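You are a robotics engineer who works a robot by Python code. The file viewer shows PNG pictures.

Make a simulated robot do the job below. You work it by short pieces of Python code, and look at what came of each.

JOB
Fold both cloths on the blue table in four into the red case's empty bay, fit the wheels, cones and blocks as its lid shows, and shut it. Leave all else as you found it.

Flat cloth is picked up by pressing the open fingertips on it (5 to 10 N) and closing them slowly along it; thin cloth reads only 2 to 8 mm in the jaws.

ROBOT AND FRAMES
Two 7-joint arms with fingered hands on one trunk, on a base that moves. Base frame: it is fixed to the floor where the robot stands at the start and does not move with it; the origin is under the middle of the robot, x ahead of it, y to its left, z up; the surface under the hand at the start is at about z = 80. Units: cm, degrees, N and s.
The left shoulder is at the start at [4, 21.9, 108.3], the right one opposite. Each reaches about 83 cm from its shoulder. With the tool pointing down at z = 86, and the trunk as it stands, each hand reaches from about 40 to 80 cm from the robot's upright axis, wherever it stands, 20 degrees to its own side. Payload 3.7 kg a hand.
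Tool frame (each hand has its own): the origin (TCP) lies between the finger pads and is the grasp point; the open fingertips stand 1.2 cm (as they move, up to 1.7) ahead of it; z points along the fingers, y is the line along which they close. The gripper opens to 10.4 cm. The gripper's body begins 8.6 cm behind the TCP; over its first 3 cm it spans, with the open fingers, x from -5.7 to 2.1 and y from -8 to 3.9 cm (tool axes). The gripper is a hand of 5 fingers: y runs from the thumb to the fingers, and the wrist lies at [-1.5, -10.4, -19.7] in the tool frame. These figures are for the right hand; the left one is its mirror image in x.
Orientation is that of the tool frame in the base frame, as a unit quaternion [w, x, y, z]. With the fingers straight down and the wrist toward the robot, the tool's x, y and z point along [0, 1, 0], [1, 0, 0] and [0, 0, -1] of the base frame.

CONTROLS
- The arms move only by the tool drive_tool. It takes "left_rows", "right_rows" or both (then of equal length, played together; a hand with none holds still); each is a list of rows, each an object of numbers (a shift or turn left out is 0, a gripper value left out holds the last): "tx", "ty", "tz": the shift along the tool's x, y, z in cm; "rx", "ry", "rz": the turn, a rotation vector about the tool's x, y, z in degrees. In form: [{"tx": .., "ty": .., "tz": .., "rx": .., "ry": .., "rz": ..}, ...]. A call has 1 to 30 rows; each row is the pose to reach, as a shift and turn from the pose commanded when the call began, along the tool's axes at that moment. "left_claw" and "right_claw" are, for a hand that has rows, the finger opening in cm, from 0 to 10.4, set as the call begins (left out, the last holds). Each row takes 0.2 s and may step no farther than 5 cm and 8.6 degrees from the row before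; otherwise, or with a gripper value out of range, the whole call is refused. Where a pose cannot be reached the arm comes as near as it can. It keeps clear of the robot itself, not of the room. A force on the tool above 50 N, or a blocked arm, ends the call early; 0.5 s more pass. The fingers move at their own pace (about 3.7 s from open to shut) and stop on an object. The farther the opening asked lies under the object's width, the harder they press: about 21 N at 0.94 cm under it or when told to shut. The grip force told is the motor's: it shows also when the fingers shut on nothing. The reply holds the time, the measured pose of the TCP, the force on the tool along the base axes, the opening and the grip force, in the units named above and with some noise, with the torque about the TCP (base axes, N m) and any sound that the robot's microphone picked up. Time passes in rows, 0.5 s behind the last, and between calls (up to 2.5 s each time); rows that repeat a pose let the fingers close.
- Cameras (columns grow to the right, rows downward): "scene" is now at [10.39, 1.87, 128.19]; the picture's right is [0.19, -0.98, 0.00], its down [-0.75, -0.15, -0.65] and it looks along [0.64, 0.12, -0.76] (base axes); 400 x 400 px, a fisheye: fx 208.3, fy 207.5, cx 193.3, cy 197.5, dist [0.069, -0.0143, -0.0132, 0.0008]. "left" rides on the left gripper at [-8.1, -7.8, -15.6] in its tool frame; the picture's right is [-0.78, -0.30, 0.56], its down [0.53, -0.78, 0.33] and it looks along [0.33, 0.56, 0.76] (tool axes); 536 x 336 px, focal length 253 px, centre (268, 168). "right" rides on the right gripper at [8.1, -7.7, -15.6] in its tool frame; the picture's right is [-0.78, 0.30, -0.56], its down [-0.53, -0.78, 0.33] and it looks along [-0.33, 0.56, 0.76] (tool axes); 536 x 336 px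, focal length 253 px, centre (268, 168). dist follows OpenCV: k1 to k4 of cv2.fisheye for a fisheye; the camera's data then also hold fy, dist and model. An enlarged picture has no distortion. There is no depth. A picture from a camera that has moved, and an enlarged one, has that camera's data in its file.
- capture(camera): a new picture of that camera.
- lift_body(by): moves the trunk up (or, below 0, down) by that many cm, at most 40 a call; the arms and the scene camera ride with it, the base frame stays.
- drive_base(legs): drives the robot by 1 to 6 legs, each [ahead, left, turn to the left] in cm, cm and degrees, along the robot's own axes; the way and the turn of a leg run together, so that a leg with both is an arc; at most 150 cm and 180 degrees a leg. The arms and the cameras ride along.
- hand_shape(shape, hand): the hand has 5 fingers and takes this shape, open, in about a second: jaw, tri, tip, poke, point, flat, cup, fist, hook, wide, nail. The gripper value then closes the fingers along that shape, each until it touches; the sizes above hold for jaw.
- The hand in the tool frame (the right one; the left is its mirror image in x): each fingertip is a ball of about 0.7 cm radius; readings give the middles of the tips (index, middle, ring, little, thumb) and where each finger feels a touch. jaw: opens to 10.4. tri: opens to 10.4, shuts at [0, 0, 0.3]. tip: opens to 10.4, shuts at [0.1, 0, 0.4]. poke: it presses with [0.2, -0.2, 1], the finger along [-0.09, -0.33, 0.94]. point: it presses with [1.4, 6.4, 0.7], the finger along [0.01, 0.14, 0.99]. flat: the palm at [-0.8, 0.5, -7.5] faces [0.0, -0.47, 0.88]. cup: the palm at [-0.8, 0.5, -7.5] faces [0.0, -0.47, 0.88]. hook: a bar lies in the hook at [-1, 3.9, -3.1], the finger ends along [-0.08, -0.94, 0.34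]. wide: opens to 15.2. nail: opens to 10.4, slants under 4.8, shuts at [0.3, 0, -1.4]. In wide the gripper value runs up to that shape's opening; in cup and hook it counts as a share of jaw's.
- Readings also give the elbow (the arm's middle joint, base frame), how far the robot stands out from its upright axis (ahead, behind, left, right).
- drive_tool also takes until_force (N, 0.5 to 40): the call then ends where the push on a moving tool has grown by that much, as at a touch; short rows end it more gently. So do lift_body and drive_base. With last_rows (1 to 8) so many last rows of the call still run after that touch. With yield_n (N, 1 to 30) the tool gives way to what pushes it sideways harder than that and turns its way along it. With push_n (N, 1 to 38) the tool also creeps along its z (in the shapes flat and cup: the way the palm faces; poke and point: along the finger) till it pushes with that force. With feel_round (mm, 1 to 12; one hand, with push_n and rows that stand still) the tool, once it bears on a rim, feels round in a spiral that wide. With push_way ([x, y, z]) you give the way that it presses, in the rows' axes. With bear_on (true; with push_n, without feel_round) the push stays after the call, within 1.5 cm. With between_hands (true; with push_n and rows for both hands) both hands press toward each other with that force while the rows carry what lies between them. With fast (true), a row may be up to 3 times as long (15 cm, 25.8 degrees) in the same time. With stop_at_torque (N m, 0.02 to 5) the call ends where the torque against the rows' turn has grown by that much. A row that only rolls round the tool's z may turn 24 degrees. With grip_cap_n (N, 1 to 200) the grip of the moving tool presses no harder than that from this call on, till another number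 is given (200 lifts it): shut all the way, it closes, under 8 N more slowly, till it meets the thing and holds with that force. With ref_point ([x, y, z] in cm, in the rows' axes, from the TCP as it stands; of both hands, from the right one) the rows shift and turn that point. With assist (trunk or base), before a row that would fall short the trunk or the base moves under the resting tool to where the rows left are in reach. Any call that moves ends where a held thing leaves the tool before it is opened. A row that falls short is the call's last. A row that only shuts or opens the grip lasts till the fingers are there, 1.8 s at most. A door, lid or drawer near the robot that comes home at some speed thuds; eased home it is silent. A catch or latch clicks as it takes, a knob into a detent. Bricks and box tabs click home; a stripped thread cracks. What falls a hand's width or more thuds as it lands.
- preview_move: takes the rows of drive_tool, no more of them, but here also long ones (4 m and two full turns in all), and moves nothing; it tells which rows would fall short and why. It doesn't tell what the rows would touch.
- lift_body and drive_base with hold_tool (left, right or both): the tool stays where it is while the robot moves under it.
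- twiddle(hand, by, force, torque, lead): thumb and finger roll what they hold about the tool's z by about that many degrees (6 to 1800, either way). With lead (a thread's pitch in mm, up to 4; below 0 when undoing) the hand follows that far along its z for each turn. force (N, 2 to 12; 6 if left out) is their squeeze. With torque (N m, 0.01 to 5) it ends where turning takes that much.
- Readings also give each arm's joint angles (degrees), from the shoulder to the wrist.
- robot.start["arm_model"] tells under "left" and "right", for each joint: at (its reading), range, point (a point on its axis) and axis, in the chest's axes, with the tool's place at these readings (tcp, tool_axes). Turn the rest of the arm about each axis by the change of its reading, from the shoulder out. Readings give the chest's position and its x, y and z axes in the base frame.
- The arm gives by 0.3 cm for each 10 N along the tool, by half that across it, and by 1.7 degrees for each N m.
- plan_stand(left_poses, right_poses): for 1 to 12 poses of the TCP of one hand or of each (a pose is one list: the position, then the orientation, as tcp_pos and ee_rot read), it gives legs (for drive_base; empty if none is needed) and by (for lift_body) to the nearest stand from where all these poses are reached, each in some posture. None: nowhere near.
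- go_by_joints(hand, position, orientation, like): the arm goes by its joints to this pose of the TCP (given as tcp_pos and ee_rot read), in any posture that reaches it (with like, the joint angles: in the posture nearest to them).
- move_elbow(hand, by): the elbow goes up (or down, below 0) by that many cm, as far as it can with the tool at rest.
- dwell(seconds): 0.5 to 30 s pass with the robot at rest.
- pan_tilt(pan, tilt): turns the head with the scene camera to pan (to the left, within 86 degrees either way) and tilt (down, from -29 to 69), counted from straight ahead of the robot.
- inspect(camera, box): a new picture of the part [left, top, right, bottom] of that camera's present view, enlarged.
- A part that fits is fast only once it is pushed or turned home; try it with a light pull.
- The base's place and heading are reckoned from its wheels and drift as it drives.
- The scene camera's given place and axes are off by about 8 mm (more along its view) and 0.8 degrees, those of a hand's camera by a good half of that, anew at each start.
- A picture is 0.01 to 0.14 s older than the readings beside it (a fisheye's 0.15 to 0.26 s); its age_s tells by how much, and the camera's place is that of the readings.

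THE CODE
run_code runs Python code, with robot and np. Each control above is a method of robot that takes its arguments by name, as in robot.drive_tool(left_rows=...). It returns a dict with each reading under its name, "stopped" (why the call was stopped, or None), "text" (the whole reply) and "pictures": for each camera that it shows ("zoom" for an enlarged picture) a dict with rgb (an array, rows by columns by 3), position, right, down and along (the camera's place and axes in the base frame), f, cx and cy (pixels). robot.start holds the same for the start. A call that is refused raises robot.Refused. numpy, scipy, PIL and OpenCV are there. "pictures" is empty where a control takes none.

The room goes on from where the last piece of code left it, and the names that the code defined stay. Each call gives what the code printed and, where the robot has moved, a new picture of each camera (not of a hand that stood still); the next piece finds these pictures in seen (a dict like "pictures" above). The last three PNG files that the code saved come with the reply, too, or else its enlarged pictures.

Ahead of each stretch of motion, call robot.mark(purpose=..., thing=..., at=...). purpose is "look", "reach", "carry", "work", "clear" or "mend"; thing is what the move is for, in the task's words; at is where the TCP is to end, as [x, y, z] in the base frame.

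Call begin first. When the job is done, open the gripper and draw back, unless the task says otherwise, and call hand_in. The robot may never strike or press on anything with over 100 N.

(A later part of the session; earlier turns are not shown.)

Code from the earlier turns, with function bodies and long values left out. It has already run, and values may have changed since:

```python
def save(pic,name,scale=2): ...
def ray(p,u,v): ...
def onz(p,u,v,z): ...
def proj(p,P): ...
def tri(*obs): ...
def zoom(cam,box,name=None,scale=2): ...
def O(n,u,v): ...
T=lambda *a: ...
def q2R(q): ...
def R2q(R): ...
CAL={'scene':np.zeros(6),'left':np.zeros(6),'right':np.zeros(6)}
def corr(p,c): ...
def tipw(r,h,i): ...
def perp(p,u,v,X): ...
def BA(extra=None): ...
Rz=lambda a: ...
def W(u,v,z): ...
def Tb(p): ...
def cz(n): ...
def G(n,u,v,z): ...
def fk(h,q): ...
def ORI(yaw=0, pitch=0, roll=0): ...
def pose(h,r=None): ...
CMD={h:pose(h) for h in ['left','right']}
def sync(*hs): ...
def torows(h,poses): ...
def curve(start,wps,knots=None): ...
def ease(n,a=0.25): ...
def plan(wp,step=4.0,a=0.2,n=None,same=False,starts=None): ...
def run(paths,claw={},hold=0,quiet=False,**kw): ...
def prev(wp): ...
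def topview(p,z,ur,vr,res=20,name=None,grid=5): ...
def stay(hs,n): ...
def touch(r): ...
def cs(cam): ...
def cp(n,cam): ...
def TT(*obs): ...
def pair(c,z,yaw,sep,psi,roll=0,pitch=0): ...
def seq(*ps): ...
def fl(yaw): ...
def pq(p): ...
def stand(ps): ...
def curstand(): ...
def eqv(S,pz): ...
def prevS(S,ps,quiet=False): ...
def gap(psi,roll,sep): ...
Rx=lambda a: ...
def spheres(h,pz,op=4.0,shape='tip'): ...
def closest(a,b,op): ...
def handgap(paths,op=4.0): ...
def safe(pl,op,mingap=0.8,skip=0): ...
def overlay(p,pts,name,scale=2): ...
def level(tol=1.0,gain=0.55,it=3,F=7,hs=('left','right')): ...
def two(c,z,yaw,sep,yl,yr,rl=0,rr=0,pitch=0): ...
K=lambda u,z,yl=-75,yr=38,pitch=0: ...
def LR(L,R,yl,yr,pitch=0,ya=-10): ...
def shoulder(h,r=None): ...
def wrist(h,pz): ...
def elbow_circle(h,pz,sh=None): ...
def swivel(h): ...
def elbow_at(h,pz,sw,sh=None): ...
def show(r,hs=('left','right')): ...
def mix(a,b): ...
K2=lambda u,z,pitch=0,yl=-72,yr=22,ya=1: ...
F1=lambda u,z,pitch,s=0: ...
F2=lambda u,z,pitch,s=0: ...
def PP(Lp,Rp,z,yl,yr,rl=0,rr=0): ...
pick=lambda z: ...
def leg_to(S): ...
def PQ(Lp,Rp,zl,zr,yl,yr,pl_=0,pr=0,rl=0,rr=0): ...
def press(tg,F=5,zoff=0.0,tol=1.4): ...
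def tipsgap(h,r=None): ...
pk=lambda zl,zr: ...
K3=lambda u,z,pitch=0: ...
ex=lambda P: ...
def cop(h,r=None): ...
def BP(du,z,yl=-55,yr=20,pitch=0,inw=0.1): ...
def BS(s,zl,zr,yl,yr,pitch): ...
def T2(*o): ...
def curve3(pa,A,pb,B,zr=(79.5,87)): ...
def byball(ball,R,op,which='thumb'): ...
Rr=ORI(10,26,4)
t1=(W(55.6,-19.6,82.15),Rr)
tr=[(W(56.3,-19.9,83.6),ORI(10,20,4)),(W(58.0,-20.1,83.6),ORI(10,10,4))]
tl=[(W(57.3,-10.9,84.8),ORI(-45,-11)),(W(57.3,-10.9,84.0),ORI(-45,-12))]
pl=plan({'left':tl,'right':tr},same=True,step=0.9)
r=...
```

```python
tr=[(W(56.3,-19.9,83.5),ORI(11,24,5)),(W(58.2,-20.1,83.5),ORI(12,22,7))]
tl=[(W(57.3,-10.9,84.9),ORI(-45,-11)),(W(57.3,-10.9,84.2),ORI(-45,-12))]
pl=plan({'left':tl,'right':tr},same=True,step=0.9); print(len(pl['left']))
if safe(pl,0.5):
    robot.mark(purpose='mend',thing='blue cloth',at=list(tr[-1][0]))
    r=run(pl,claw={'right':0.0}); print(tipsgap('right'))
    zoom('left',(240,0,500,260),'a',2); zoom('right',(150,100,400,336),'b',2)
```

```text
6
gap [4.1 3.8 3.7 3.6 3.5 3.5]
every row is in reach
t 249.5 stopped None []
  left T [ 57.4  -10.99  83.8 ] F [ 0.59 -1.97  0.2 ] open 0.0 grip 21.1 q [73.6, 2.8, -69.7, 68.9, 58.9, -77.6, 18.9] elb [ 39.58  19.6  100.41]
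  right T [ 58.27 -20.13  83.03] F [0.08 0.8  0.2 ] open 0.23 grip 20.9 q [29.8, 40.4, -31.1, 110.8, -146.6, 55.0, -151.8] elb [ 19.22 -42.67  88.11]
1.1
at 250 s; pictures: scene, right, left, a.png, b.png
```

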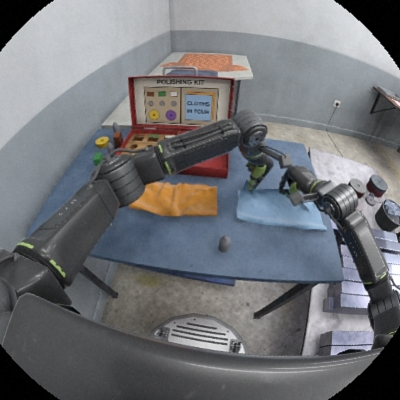

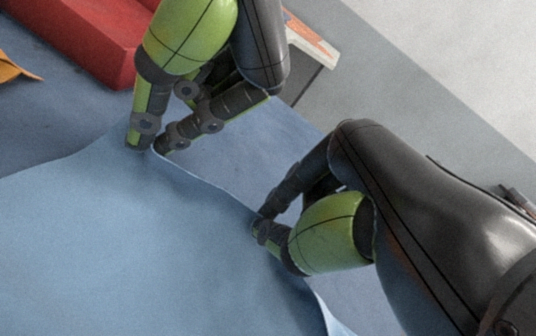

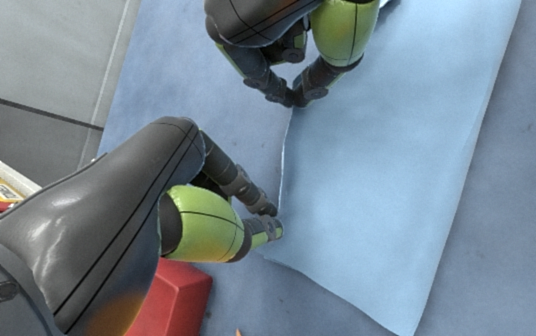

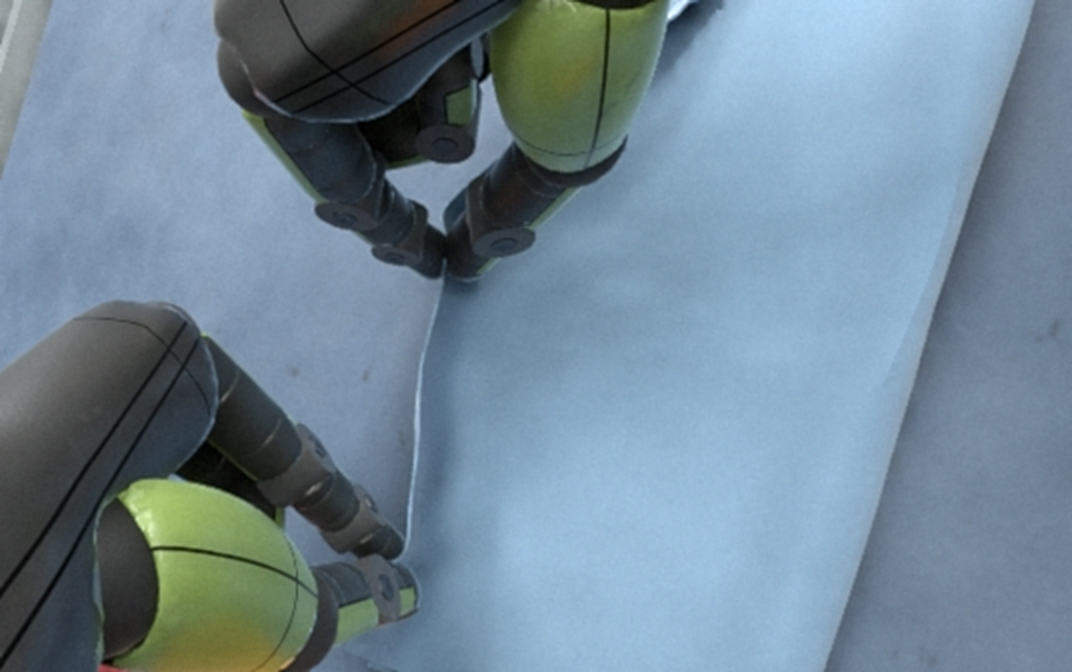

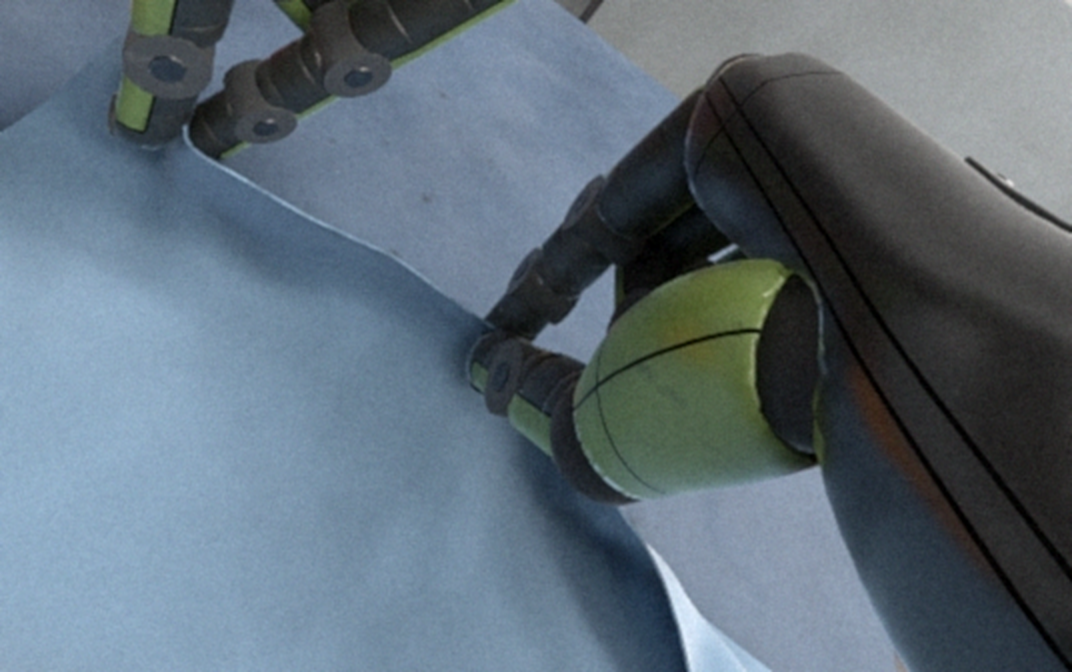

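```python
tr=[(W(58.0,-20.6,85.2),ORI(10,22,6)),(W(55.0,-28.5,85.6),ORI(5,22,4))]
pl=plan({'right':tr},step=2.2); pl['right']=[CMD['right']]*2+pl['right']
if safe(pl,3.0):
    robot.mark(purpose='mend',thing='blue cloth',at=list(tr[-1][0]))
    r=run(pl,claw={'right':3.2})
    zoom('left',(240,0,500,260),'a',2); zoom('right',(150,100,400,336),'b',2); zoom('scene',(228,170,338,250),'c',2)
```

```text
gap min 2.97
every row is in reach
t 252.8 stopped None []
  right T [ 55.07 -28.55  85.21] F [ 0.33 -0.38  0.4 ] open 3.04 grip 0.1 q [21.8, 52.2, -21.9, 118.7, -146.7, 56.6, -146.0] elb [ 14.34 -47.22  90.8 ]
at 253 s; pictures: scene, right, a.png, b.png, c.png
```

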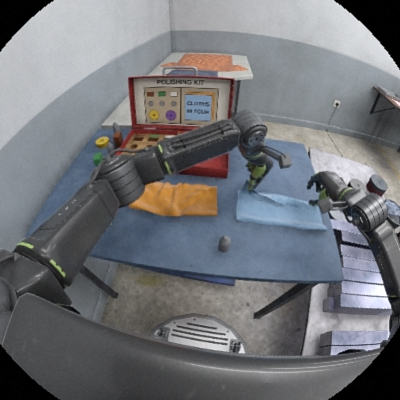

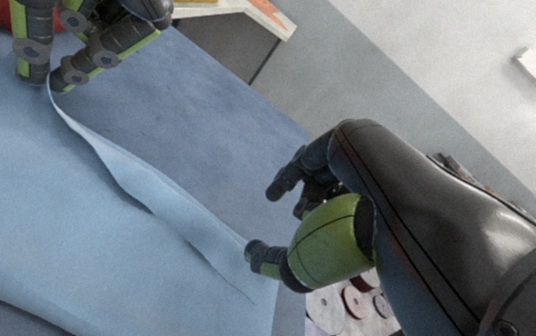

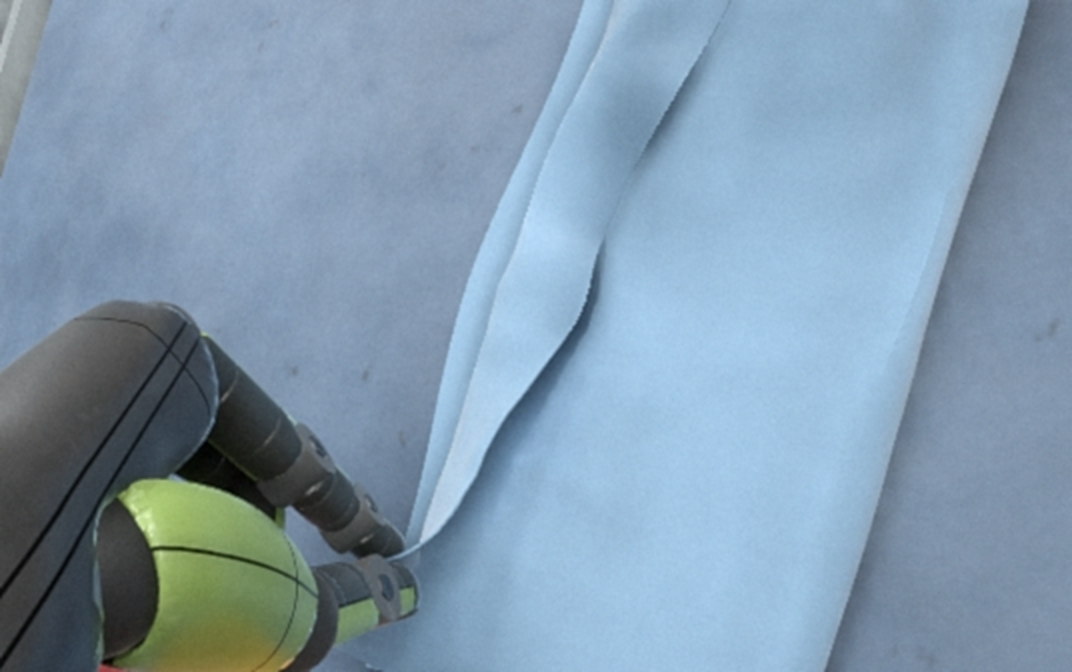

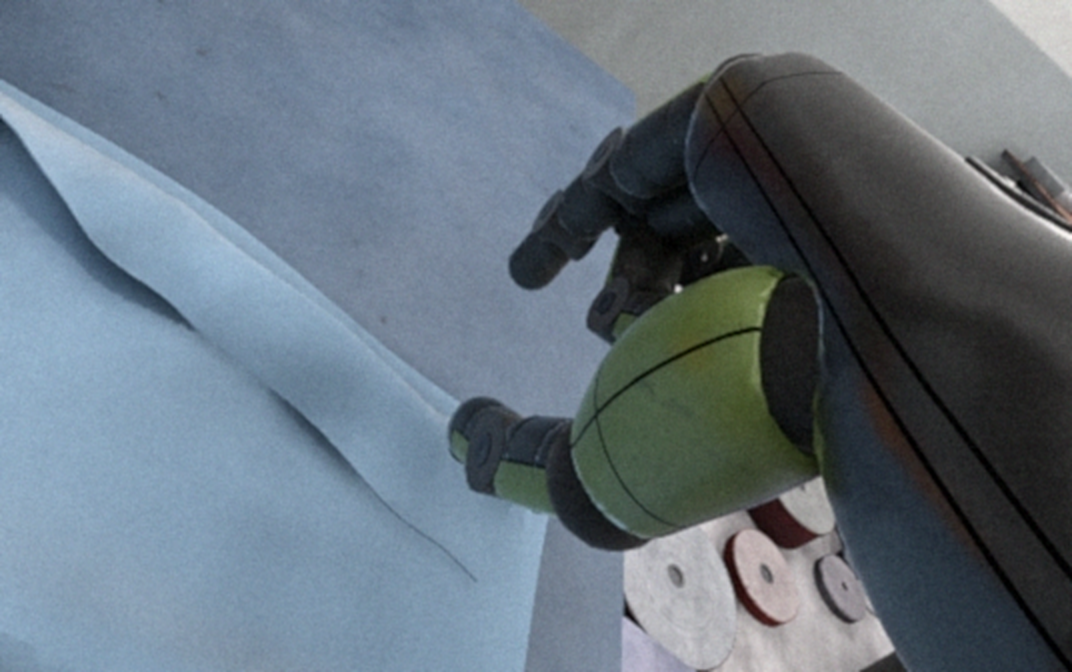

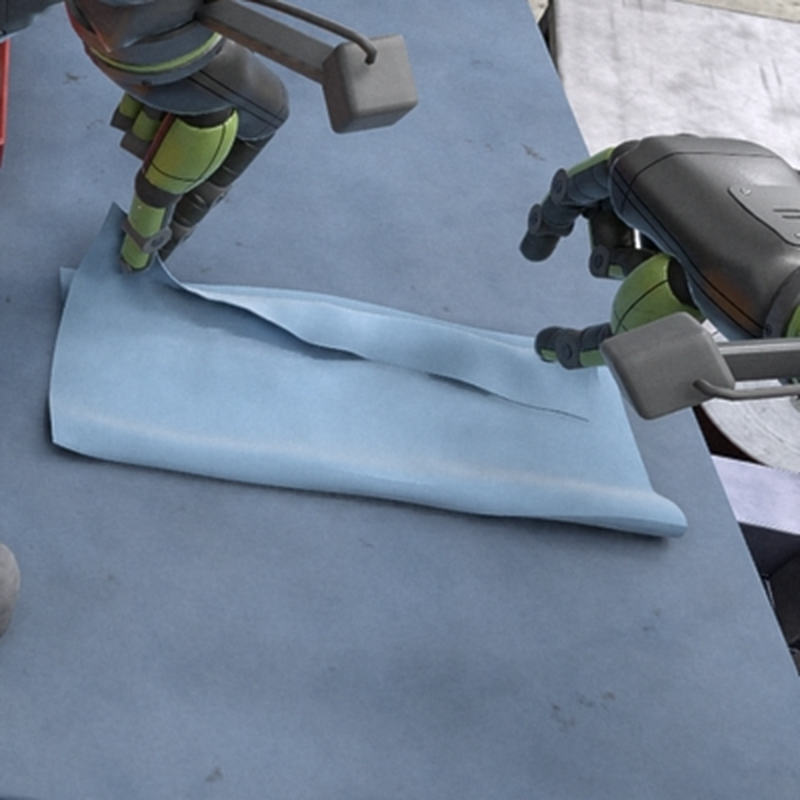

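```python
A=np.array([(190,290),(230,305),(265,322),(300,341),(325,347),(360,357),(400,366),(450,378),(490,392),(540,408),(588,420)])/2
print(curve3(cz('c'),A,cz('a'),np.array([(425,542),(462,500),(490,440),(530,390),(570,335),(588,300),(603,240),(637,168),(680,90),(715,30),(730,0),(750,-40)])/2))
print(curve3(cz('c'),A,cz('b'),np.array([(-60,30),(0,118),(50,180),(85,232),(130,272),(195,330),(270,387),(330,440),(385,505),(440,545),(476,580)])/2))
topview(cz('c'),80.6,(40,64),(-38,-2),res=28,name='topS',grid=2)
```

```text
[[ 56.1 -13.1  82.    0.4]
 [ 55.9 -15.2  81.4   0.3]
 [ 55.2 -16.8  81.2   0.5]
 [ 54.7 -18.6  80.6   0.2]
 [ 54.4 -19.8  80.7   0.3]
 [ 54.6 -21.7  79.9   0.3]
 [ 54.3 -23.6  79.9   0.3]
 [ 53.7 -25.7  80.1   0.4]
 [ 53.3 -27.6  79.9   0.2]
 [ 52.8 -29.9  79.7   0.2]
 [ 52.5 -32.1  79.5  13.7]]
[[ 57.2 -13.4  80.8   0.3]
 [ 55.8 -15.1  81.5   0.2]
 [ 55.4 -16.9  80.9   0.4]
 [ 55.2 -18.9  80.    0.1]
 [ 54.7 -19.9  80.3   0.1]
 [ 54.4 -21.6  80.2   0.3]
 [ 54.2 -23.5  80.1   0.1]
 [ 53.6 -25.7  80.2   0.2]
 [ 53.  -27.4  80.2   0.1]
 [ 52.8 -29.9  79.7   0.3]
 [ 52.  -31.6  80.1   3.6]]
at 253 s; pictures: topS.png
```

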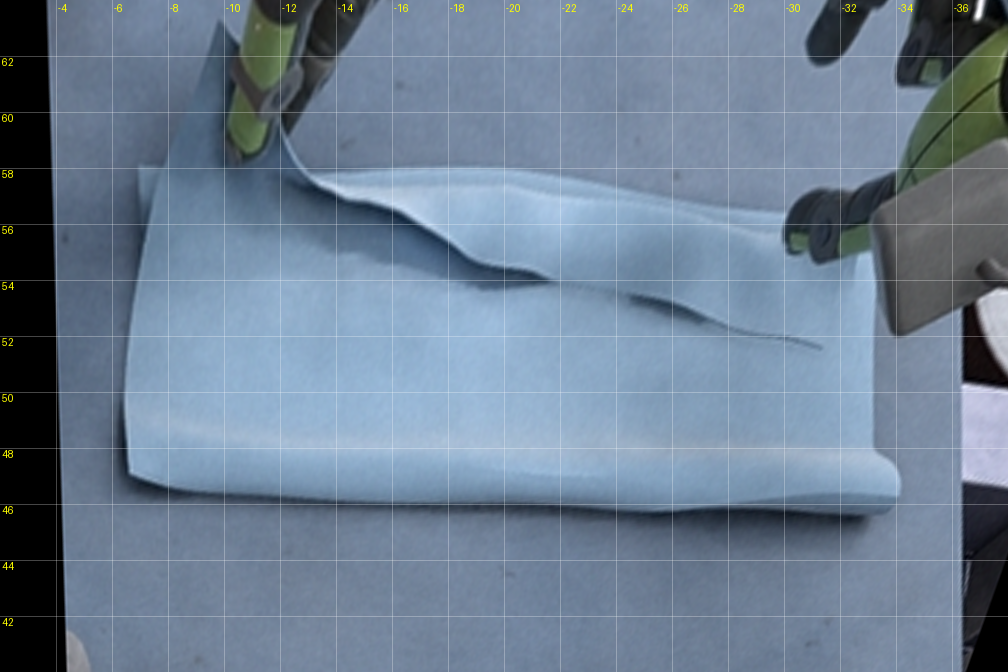

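```python
tl=[(W(55.8,-11.0,87.2),ORI(-45,-12)),(W(53.3,-11.2,89.6),ORI(-45,-12))]
tr=[(W(53.5,-27.5,85.8),ORI(7,24,4)),(W(51.0,-25.5,85.6),ORI(8,26,4))]
pl=plan({'left':tl,'right':tr},same=True,step=1.5); print(len(pl['left']))
if safe(pl,3.0):
    robot.mark(purpose='mend',thing='blue cloth',at=list(tl[-1][0]))
    r=run(pl)
    zoom('left',(220,0,500,260),'a',2); zoom('right',(60,0,400,336),'b',2); zoom('scene',(228,160,338,250),'c',2)
```

```text
6
gap [8.4 9.  9.6 9.9 9.2 8.9]
every row is in reach
t 254.5 stopped None []
  left T [ 53.42 -11.25  89.19] F [ 0.38 -0.6   0.  ] open 0.0 grip 20.9 q [76.8, 4.2, -67.1, 79.5, 61.0, -86.2, 26.2] elb [ 40.09  20.4  102.19]
  right T [ 51.02 -25.52  85.21] F [ 0.31 -0.89  0.6 ] open 3.04 grip 0.0 q [12.2, 52.9, -18.5, 128.8, -153.1, 54.7, -142.2] elb [ 11.2  -47.35  89.9 ]
at 254 s; pictures: scene, right, left, a.png, b.png, c.png
```

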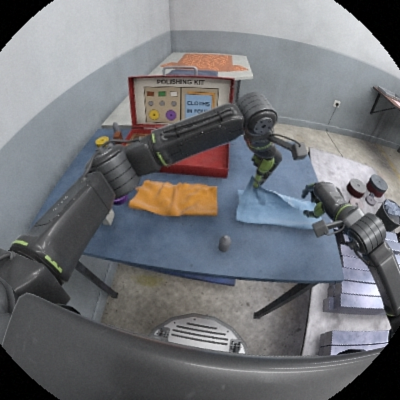

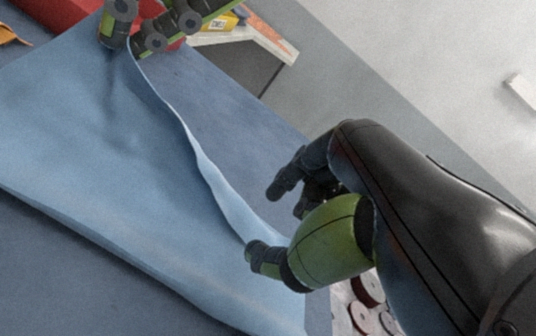

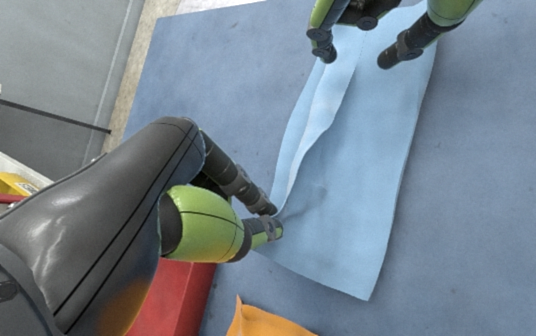

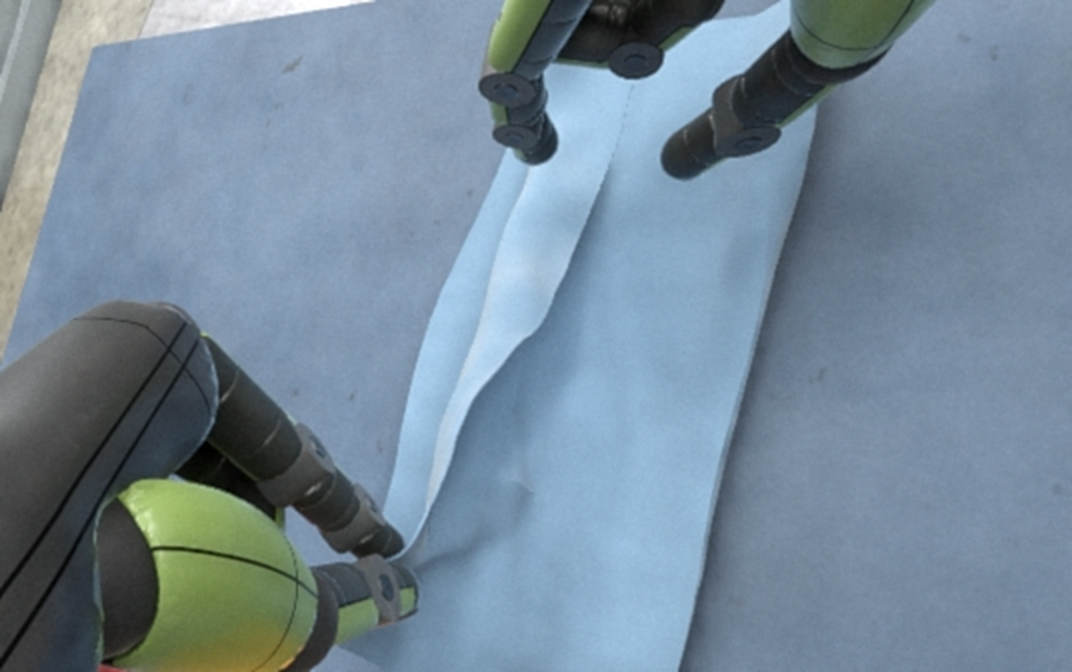

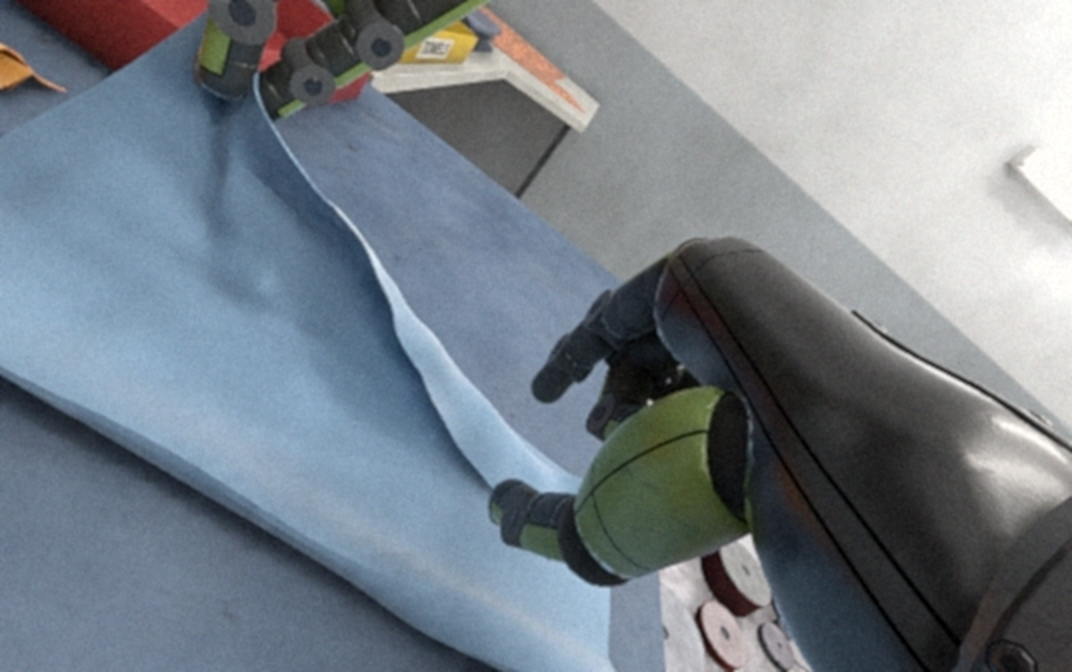

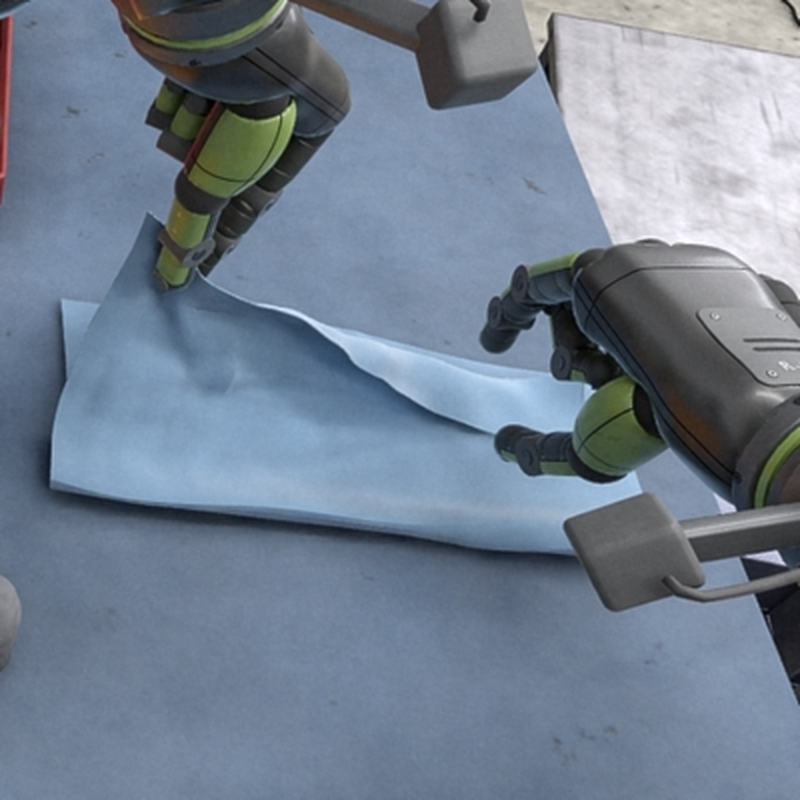

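```python
A=np.array([(205,280),(250,303),(300,318),(345,350),(355,368),(385,385),(420,405),(455,422),(490,433)])/2
print(curve3(cz('c'),A,cz('a'),np.array([(410,548),(430,510),(450,460),(475,405),(510,360),(540,328),(560,280),(585,225),(610,165),(632,85)])/2,(79,91)))
print(G('a',632,85,80.4),G('a',610,165,80.4),G('a',636,62,80.4),G('a',530,170,81),G('a',490,280,81.5))
topview(cz('a'),80.4,(40,64),(-38,-2),res=28,name='topL',grid=2)
```

```text
[[ 52.7 -11.9  88.6   0.2]
 [ 52.9 -14.2  87.2   0.1]
 [ 52.6 -16.4  86.9   0.3]
 [ 52.  -18.7  85.7   0.3]
 [ 52.2 -19.6  84.3   0.2]
 [ 52.4 -21.4  83.1   0.2]
 [ 52.6 -23.5  81.7   0.2]
 [ 52.7 -25.6  80.5   0.3]
 [ 52.6 -27.3  80.1   0.1]]
[ 52.45 -30.73  80.4 ] [ 52.5  -27.42  80.4 ] [ 52.53 -31.69  80.4 ] [ 55.47 -26.88  81.  ] [ 55.71 -22.    81.5 ]
at 254 s; pictures: topL.png
```

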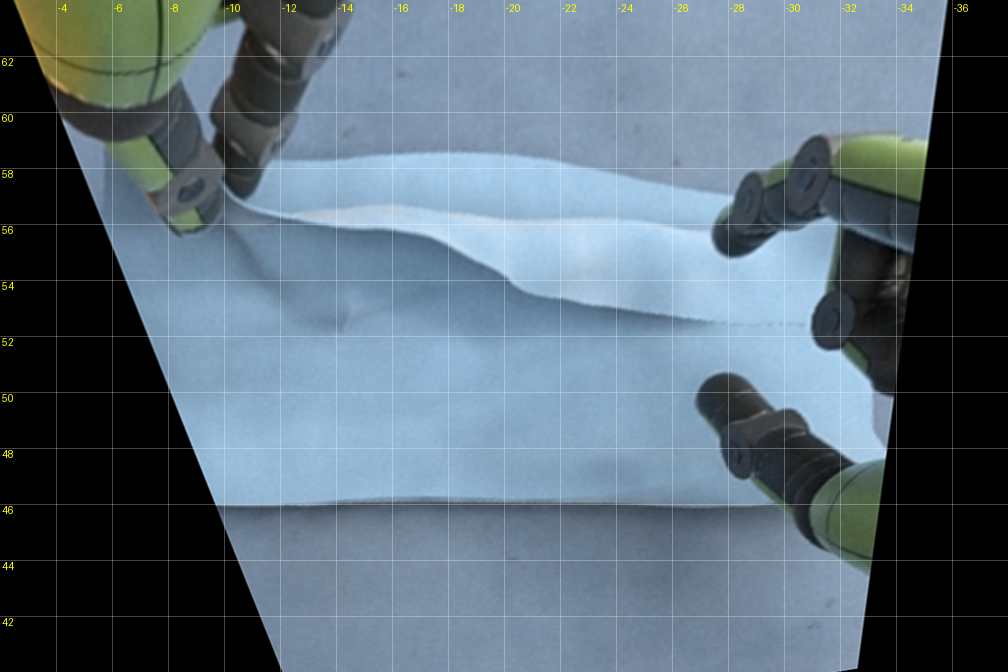

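```python
sync()
Rr=ORI(5,28,2)
wp=[byball((49.8,-21.8,82.4),Rr,3.0),byball((51.5,-21.0,81.35),Rr,3.0),byball((53.7,-21.9,81.15),Rr,3.0),byball((53.8,-25.5,81.1),Rr,3.0)]
pl=plan({'right':wp},step=1.2); print(len(pl['right']))
if safe(pl,3.0):
    robot.mark(purpose='mend',thing='blue cloth',at=list(wp[-1][0]))
    r=run(pl); print([Tb(tipw(r,'right',i)).round(2) for i in (0,4)])
    zoom('left',(260,0,440,180),'a',2); zoom('right',(150,120,400,336),'b',2)
```

```text
15
gap min 4.63
right hand would fall short: row 5, 6, 7, 8, 9, 10, 11 (row 5: joint 5 at its end (1 is at the shoulder); short by 0.5 cm and 1.0 degrees; another posture of the arm reaches the last pose; with assist the robot looks for a place from which the rows are in reach)
at 254 s; pictures: scene
```

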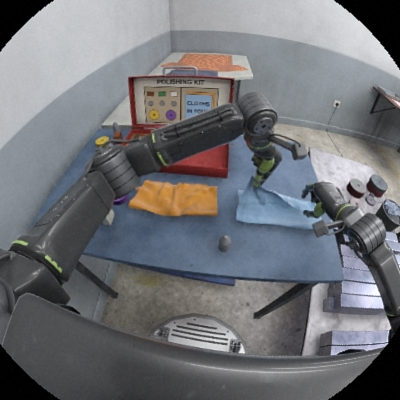

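```python
for Rr in [ORI(10,26,4),ORI(10,24,6),ORI(12,22,8)]:
    wp=[byball((49.8,-21.8,82.4),Rr,3.0),byball((51.5,-21.0,81.35),Rr,3.0),byball((53.7,-21.9,81.15),Rr,3.0),byball((53.8,-25.5,81.1),Rr,3.0)]
    pl=plan({'right':wp},step=1.2); print(len(pl['right']))
    if safe(pl,3.0):
        robot.mark(purpose='mend',thing='blue cloth',at=list(wp[-1][0]))
        r=run(pl); print([Tb(tipw(r,'right',i)).round(2) for i in (0,4)])
        zoom('left',(260,0,440,180),'a',2); zoom('right',(150,120,400,336),'b',2)
        break
```

```text
15
gap min 4.59
every row is in reach
t 257.7 stopped None []
  right T [ 55.75 -25.23  82.37] F [ 0.23 -0.36  0.4 ] open 3.04 grip 0.0 q [18.5, 48.2, -24.9, 116.4, -151.8, 47.0, -148.6] elb [ 13.94 -45.7   88.7 ]
[array([ 58.  , -24.84,  82.99]), array([ 53.77, -25.5 ,  81.05])]
at 258 s; pictures: scene, right, a.png, b.png
```

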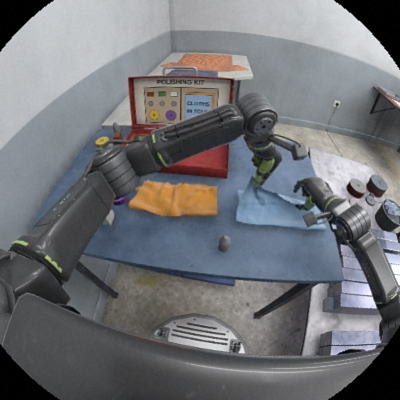

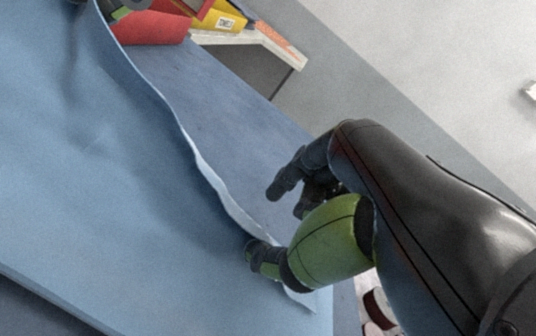

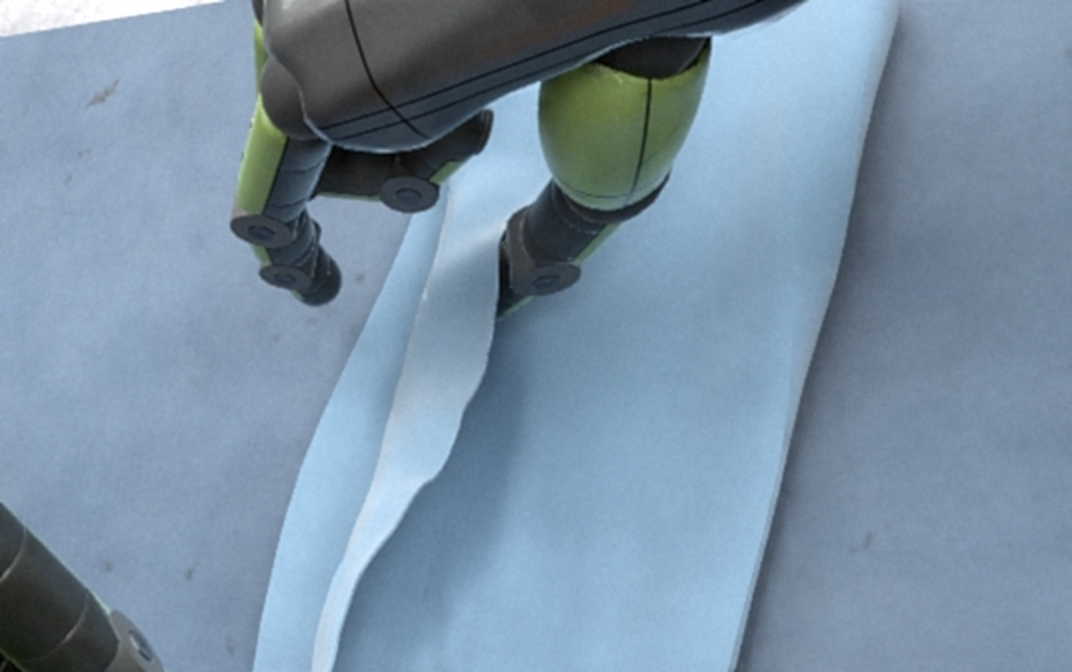

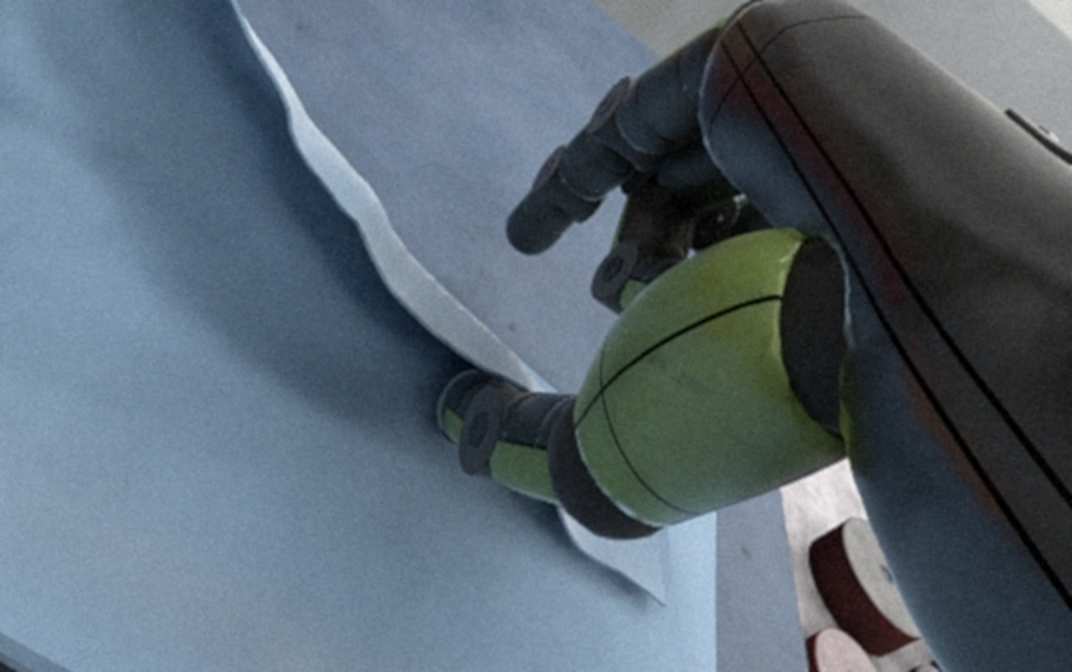

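```python
print([G('b',665,603,z).round(1) for z in (80.4,80.8,81.2)])
wp=[byball((53.7,-28.3,81.15),Rr,3.0)]
pl=plan({'right':wp},step=1.0)
robot.mark(purpose='mend',thing='blue cloth',at=list(wp[-1][0]))
r=run(pl); print([Tb(tipw(r,'right',i)).round(2) for i in (0,4)])
zoom('left',(280,0,420,140),'a',2); zoom('right',(150,120,400,336),'b',2)
```

```text
[array([ 52.9, -31.6,  80.4]), array([ 52.5, -31.2,  80.8]), array([ 52.2, -30.9,  81.2])]
t 258.9 stopped None []
  right T [ 55.68 -28.    82.46] F [ 0.33 -0.38  0.4 ] open 3.04 grip 0.1 q [17.3, 52.9, -23.5, 114.9, -147.2, 42.8, -149.9] elb [ 12.84 -47.4   90.41]
[array([ 57.93, -27.6 ,  83.08]), array([ 53.7 , -28.26,  81.14])]
at 259 s; pictures: scene, right, a.png, b.png
```

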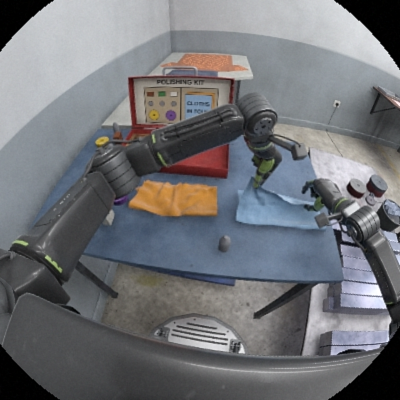

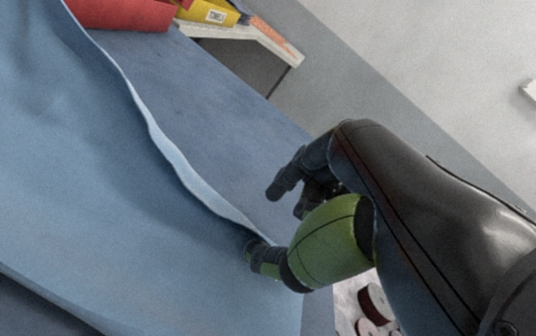

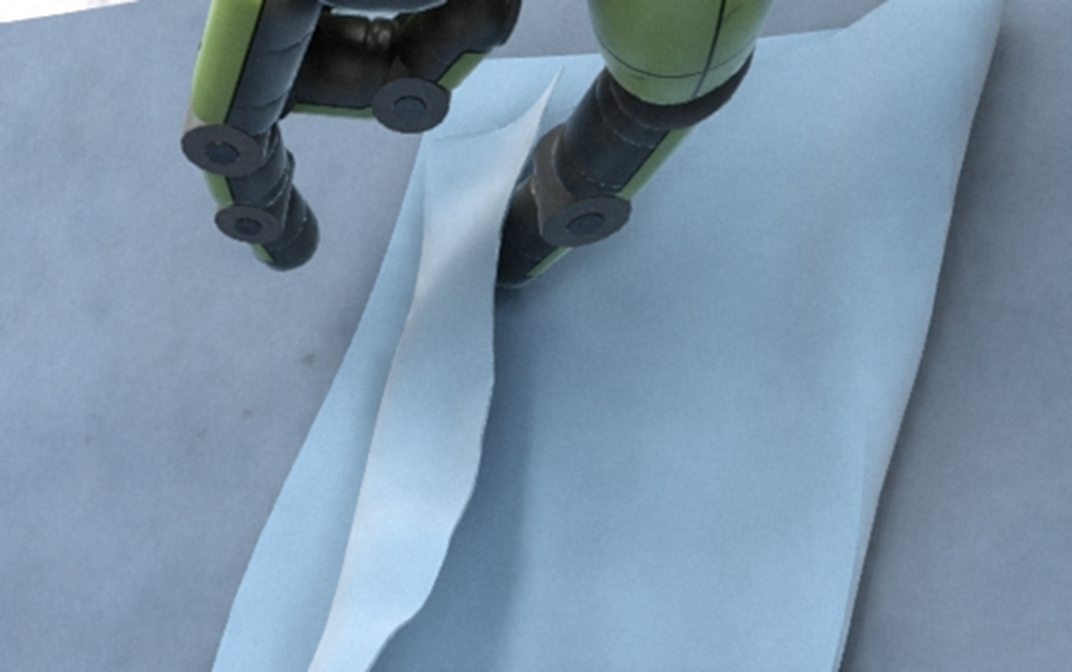

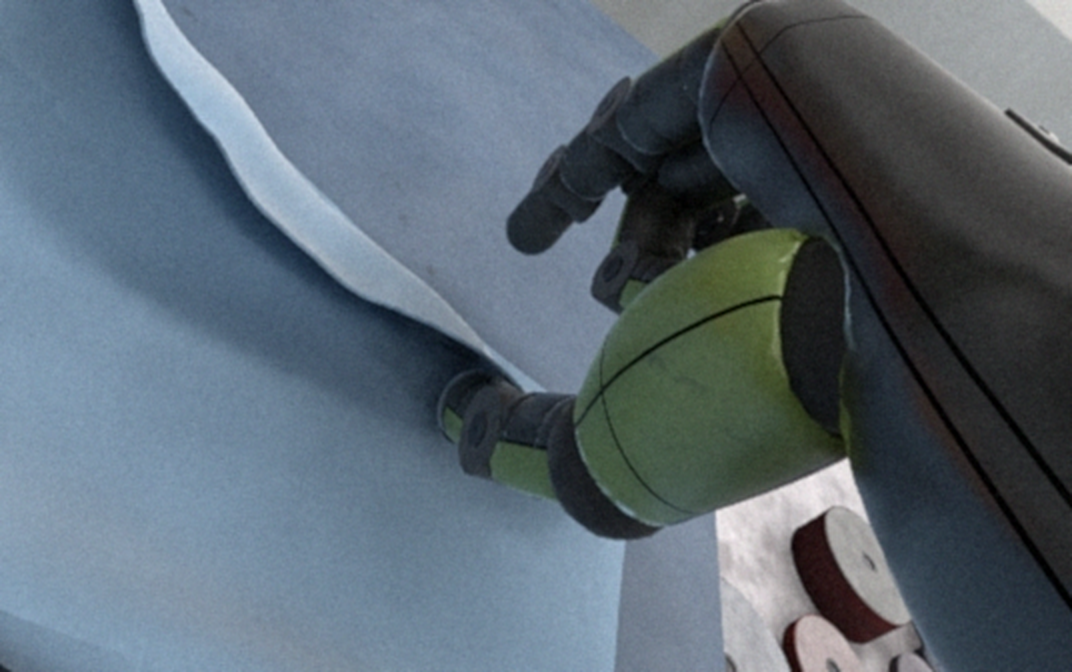

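```python
r=run(plan({'right':[(W(55.0,-28.3,82.5),Rr)]},n=4),hold=2,claw={'right':0}); print(tipsgap('right'),[Tb(tipw(r,'right',i)).round(2) for i in (0,4)])
zoom('left',(280,0,420,140),'a',2); zoom('right',(150,120,400,336),'b',2)
```

```text
t 260.6 stopped None []
  right T [ 55.09 -28.29  82.5 ] F [ 0.48 -0.62  0.5 ] open 0.0 grip 21.0 q [15.9, 54.1, -22.7, 115.9, -147.0, 42.3, -149.3] elb [ 12.24 -47.79  90.79]
1.33 [array([ 55.68, -27.97,  82.27]), array([ 54.55, -28.43,  81.75])]
at 261 s; pictures: scene, right, a.png, b.png
```

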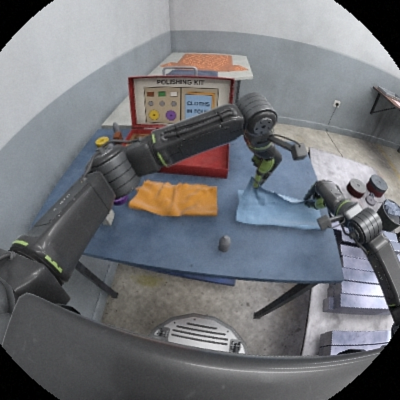

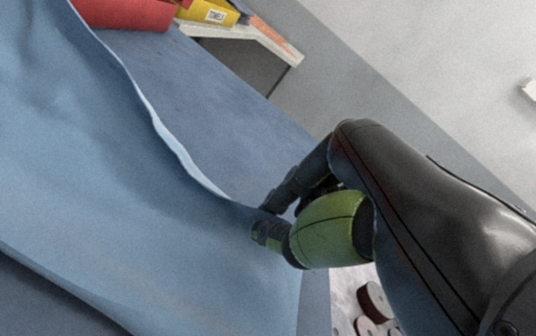

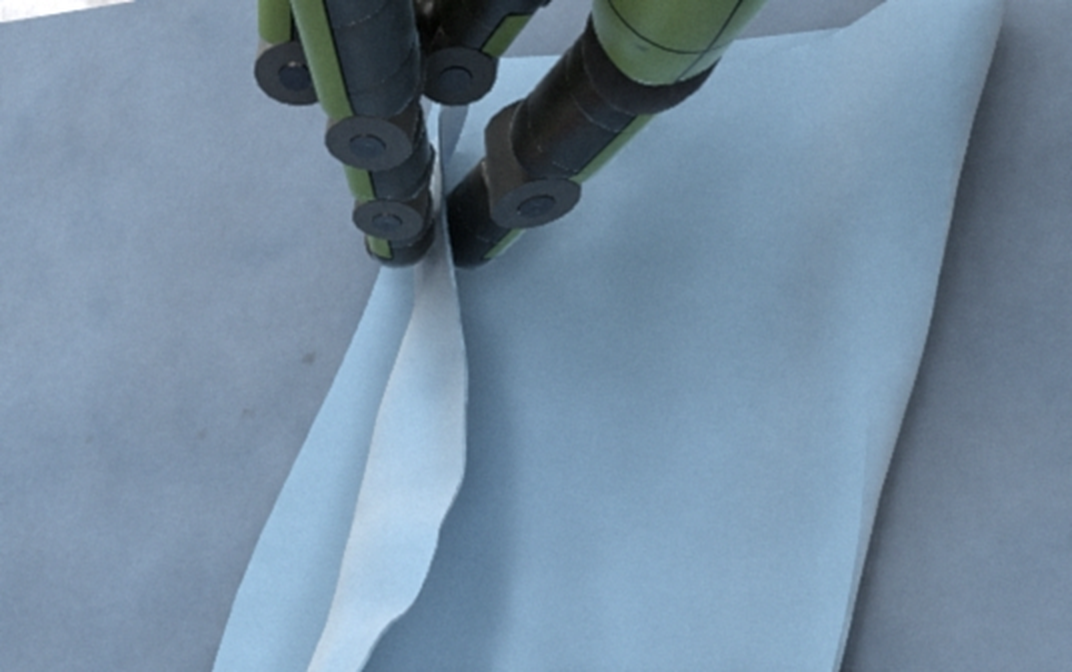

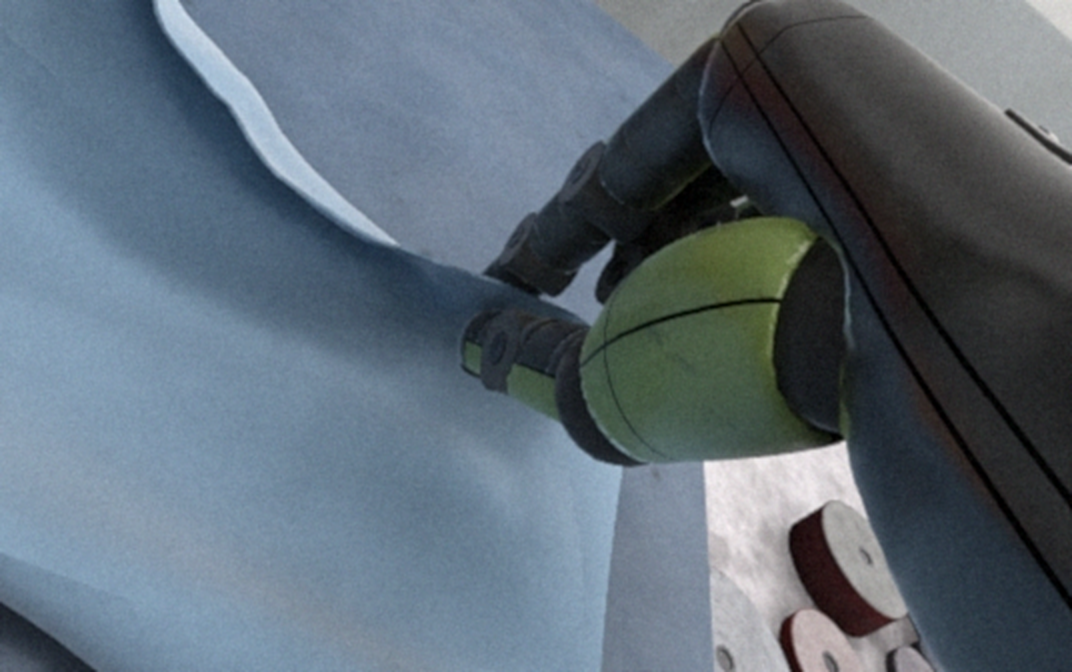

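```python
tl=[(W(52.3,-11.0,90.2),ORI(-44,-8)),(W(49.3,-10.6,91.6),ORI(-42,0)),(W(46.5,-10.3,92.1),ORI(-40,6)),(W(44.8,-10.2,91.6),ORI(-40,9))]
tr=[(W(53.8,-29.3,88.5),ORI(9,22,4)),(W(49.2,-29.8,92.4),ORI(8,18,4)),(W(45.5,-30,92.9),ORI(7,16,4)),(W(42.9,-30,91.2),ORI(7,15,4))]
pl=plan({'left':tl,'right':tr},same=True,step=2.0); print(len(pl['left']),[round(np.linalg.norm(a[0]-b[0]),1) for a,b in zip(pl['left'],pl['right'])])
if safe(pl,0.5):
    robot.mark(purpose='mend',thing='blue cloth',at=list(tr[-1][0]))
    r=run(pl); print(tipsgap('left'),tipsgap('right'))
    topview(corr(robot.capture(camera='right')['pictures']['right'],CAL['right']),80.2,(40,64),(-38,-2),res=22,name='topR',grid=2)
    topview(corr(robot.capture(camera='left')['pictures']['left'],CAL['left']),80.2,(40,64),(-38,-2),res=22,name='topL',grid=2)
```

```text
14 [np.float64(18.3), np.float64(18.2), np.float64(18.1), np.float64(18.2), np.float64(18.4), np.float64(18.7), np.float64(18.9), np.float64(19.1), np.float64(19.3), np.float64(19.6), np.float64(19.8), np.float64(19.9), np.float64(19.9), np.float64(19.9)]
gap [11.8 11.8 10.8  9.9  9.4  9.1  9.   9.1  9.4  9.6  9.9 10.2 10.4 10.4]
every row is in reach
t 264.1 stopped None []
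  left T [ 44.63 -10.3   91.64] F [-0.63 -5.6   0.1 ] open 0.0 grip 21.3 q [69.8, 15.7, -69.0, 119.7, 40.1, -86.5, 54.4] elb [38.61 26.76 98.7 ]
  right T [ 42.77 -29.9   91.24] F [ 1.16  4.76 -0.2 ] open 0.0 grip 21.3 q [-8.0, 78.1, 10.6, 139.8, -126.4, 57.0, -135.7] elb [  5.93 -53.26 102.3 ]
1.3 1.42
at 264 s; pictures: scene, right, left, topR.png, topL.png
```

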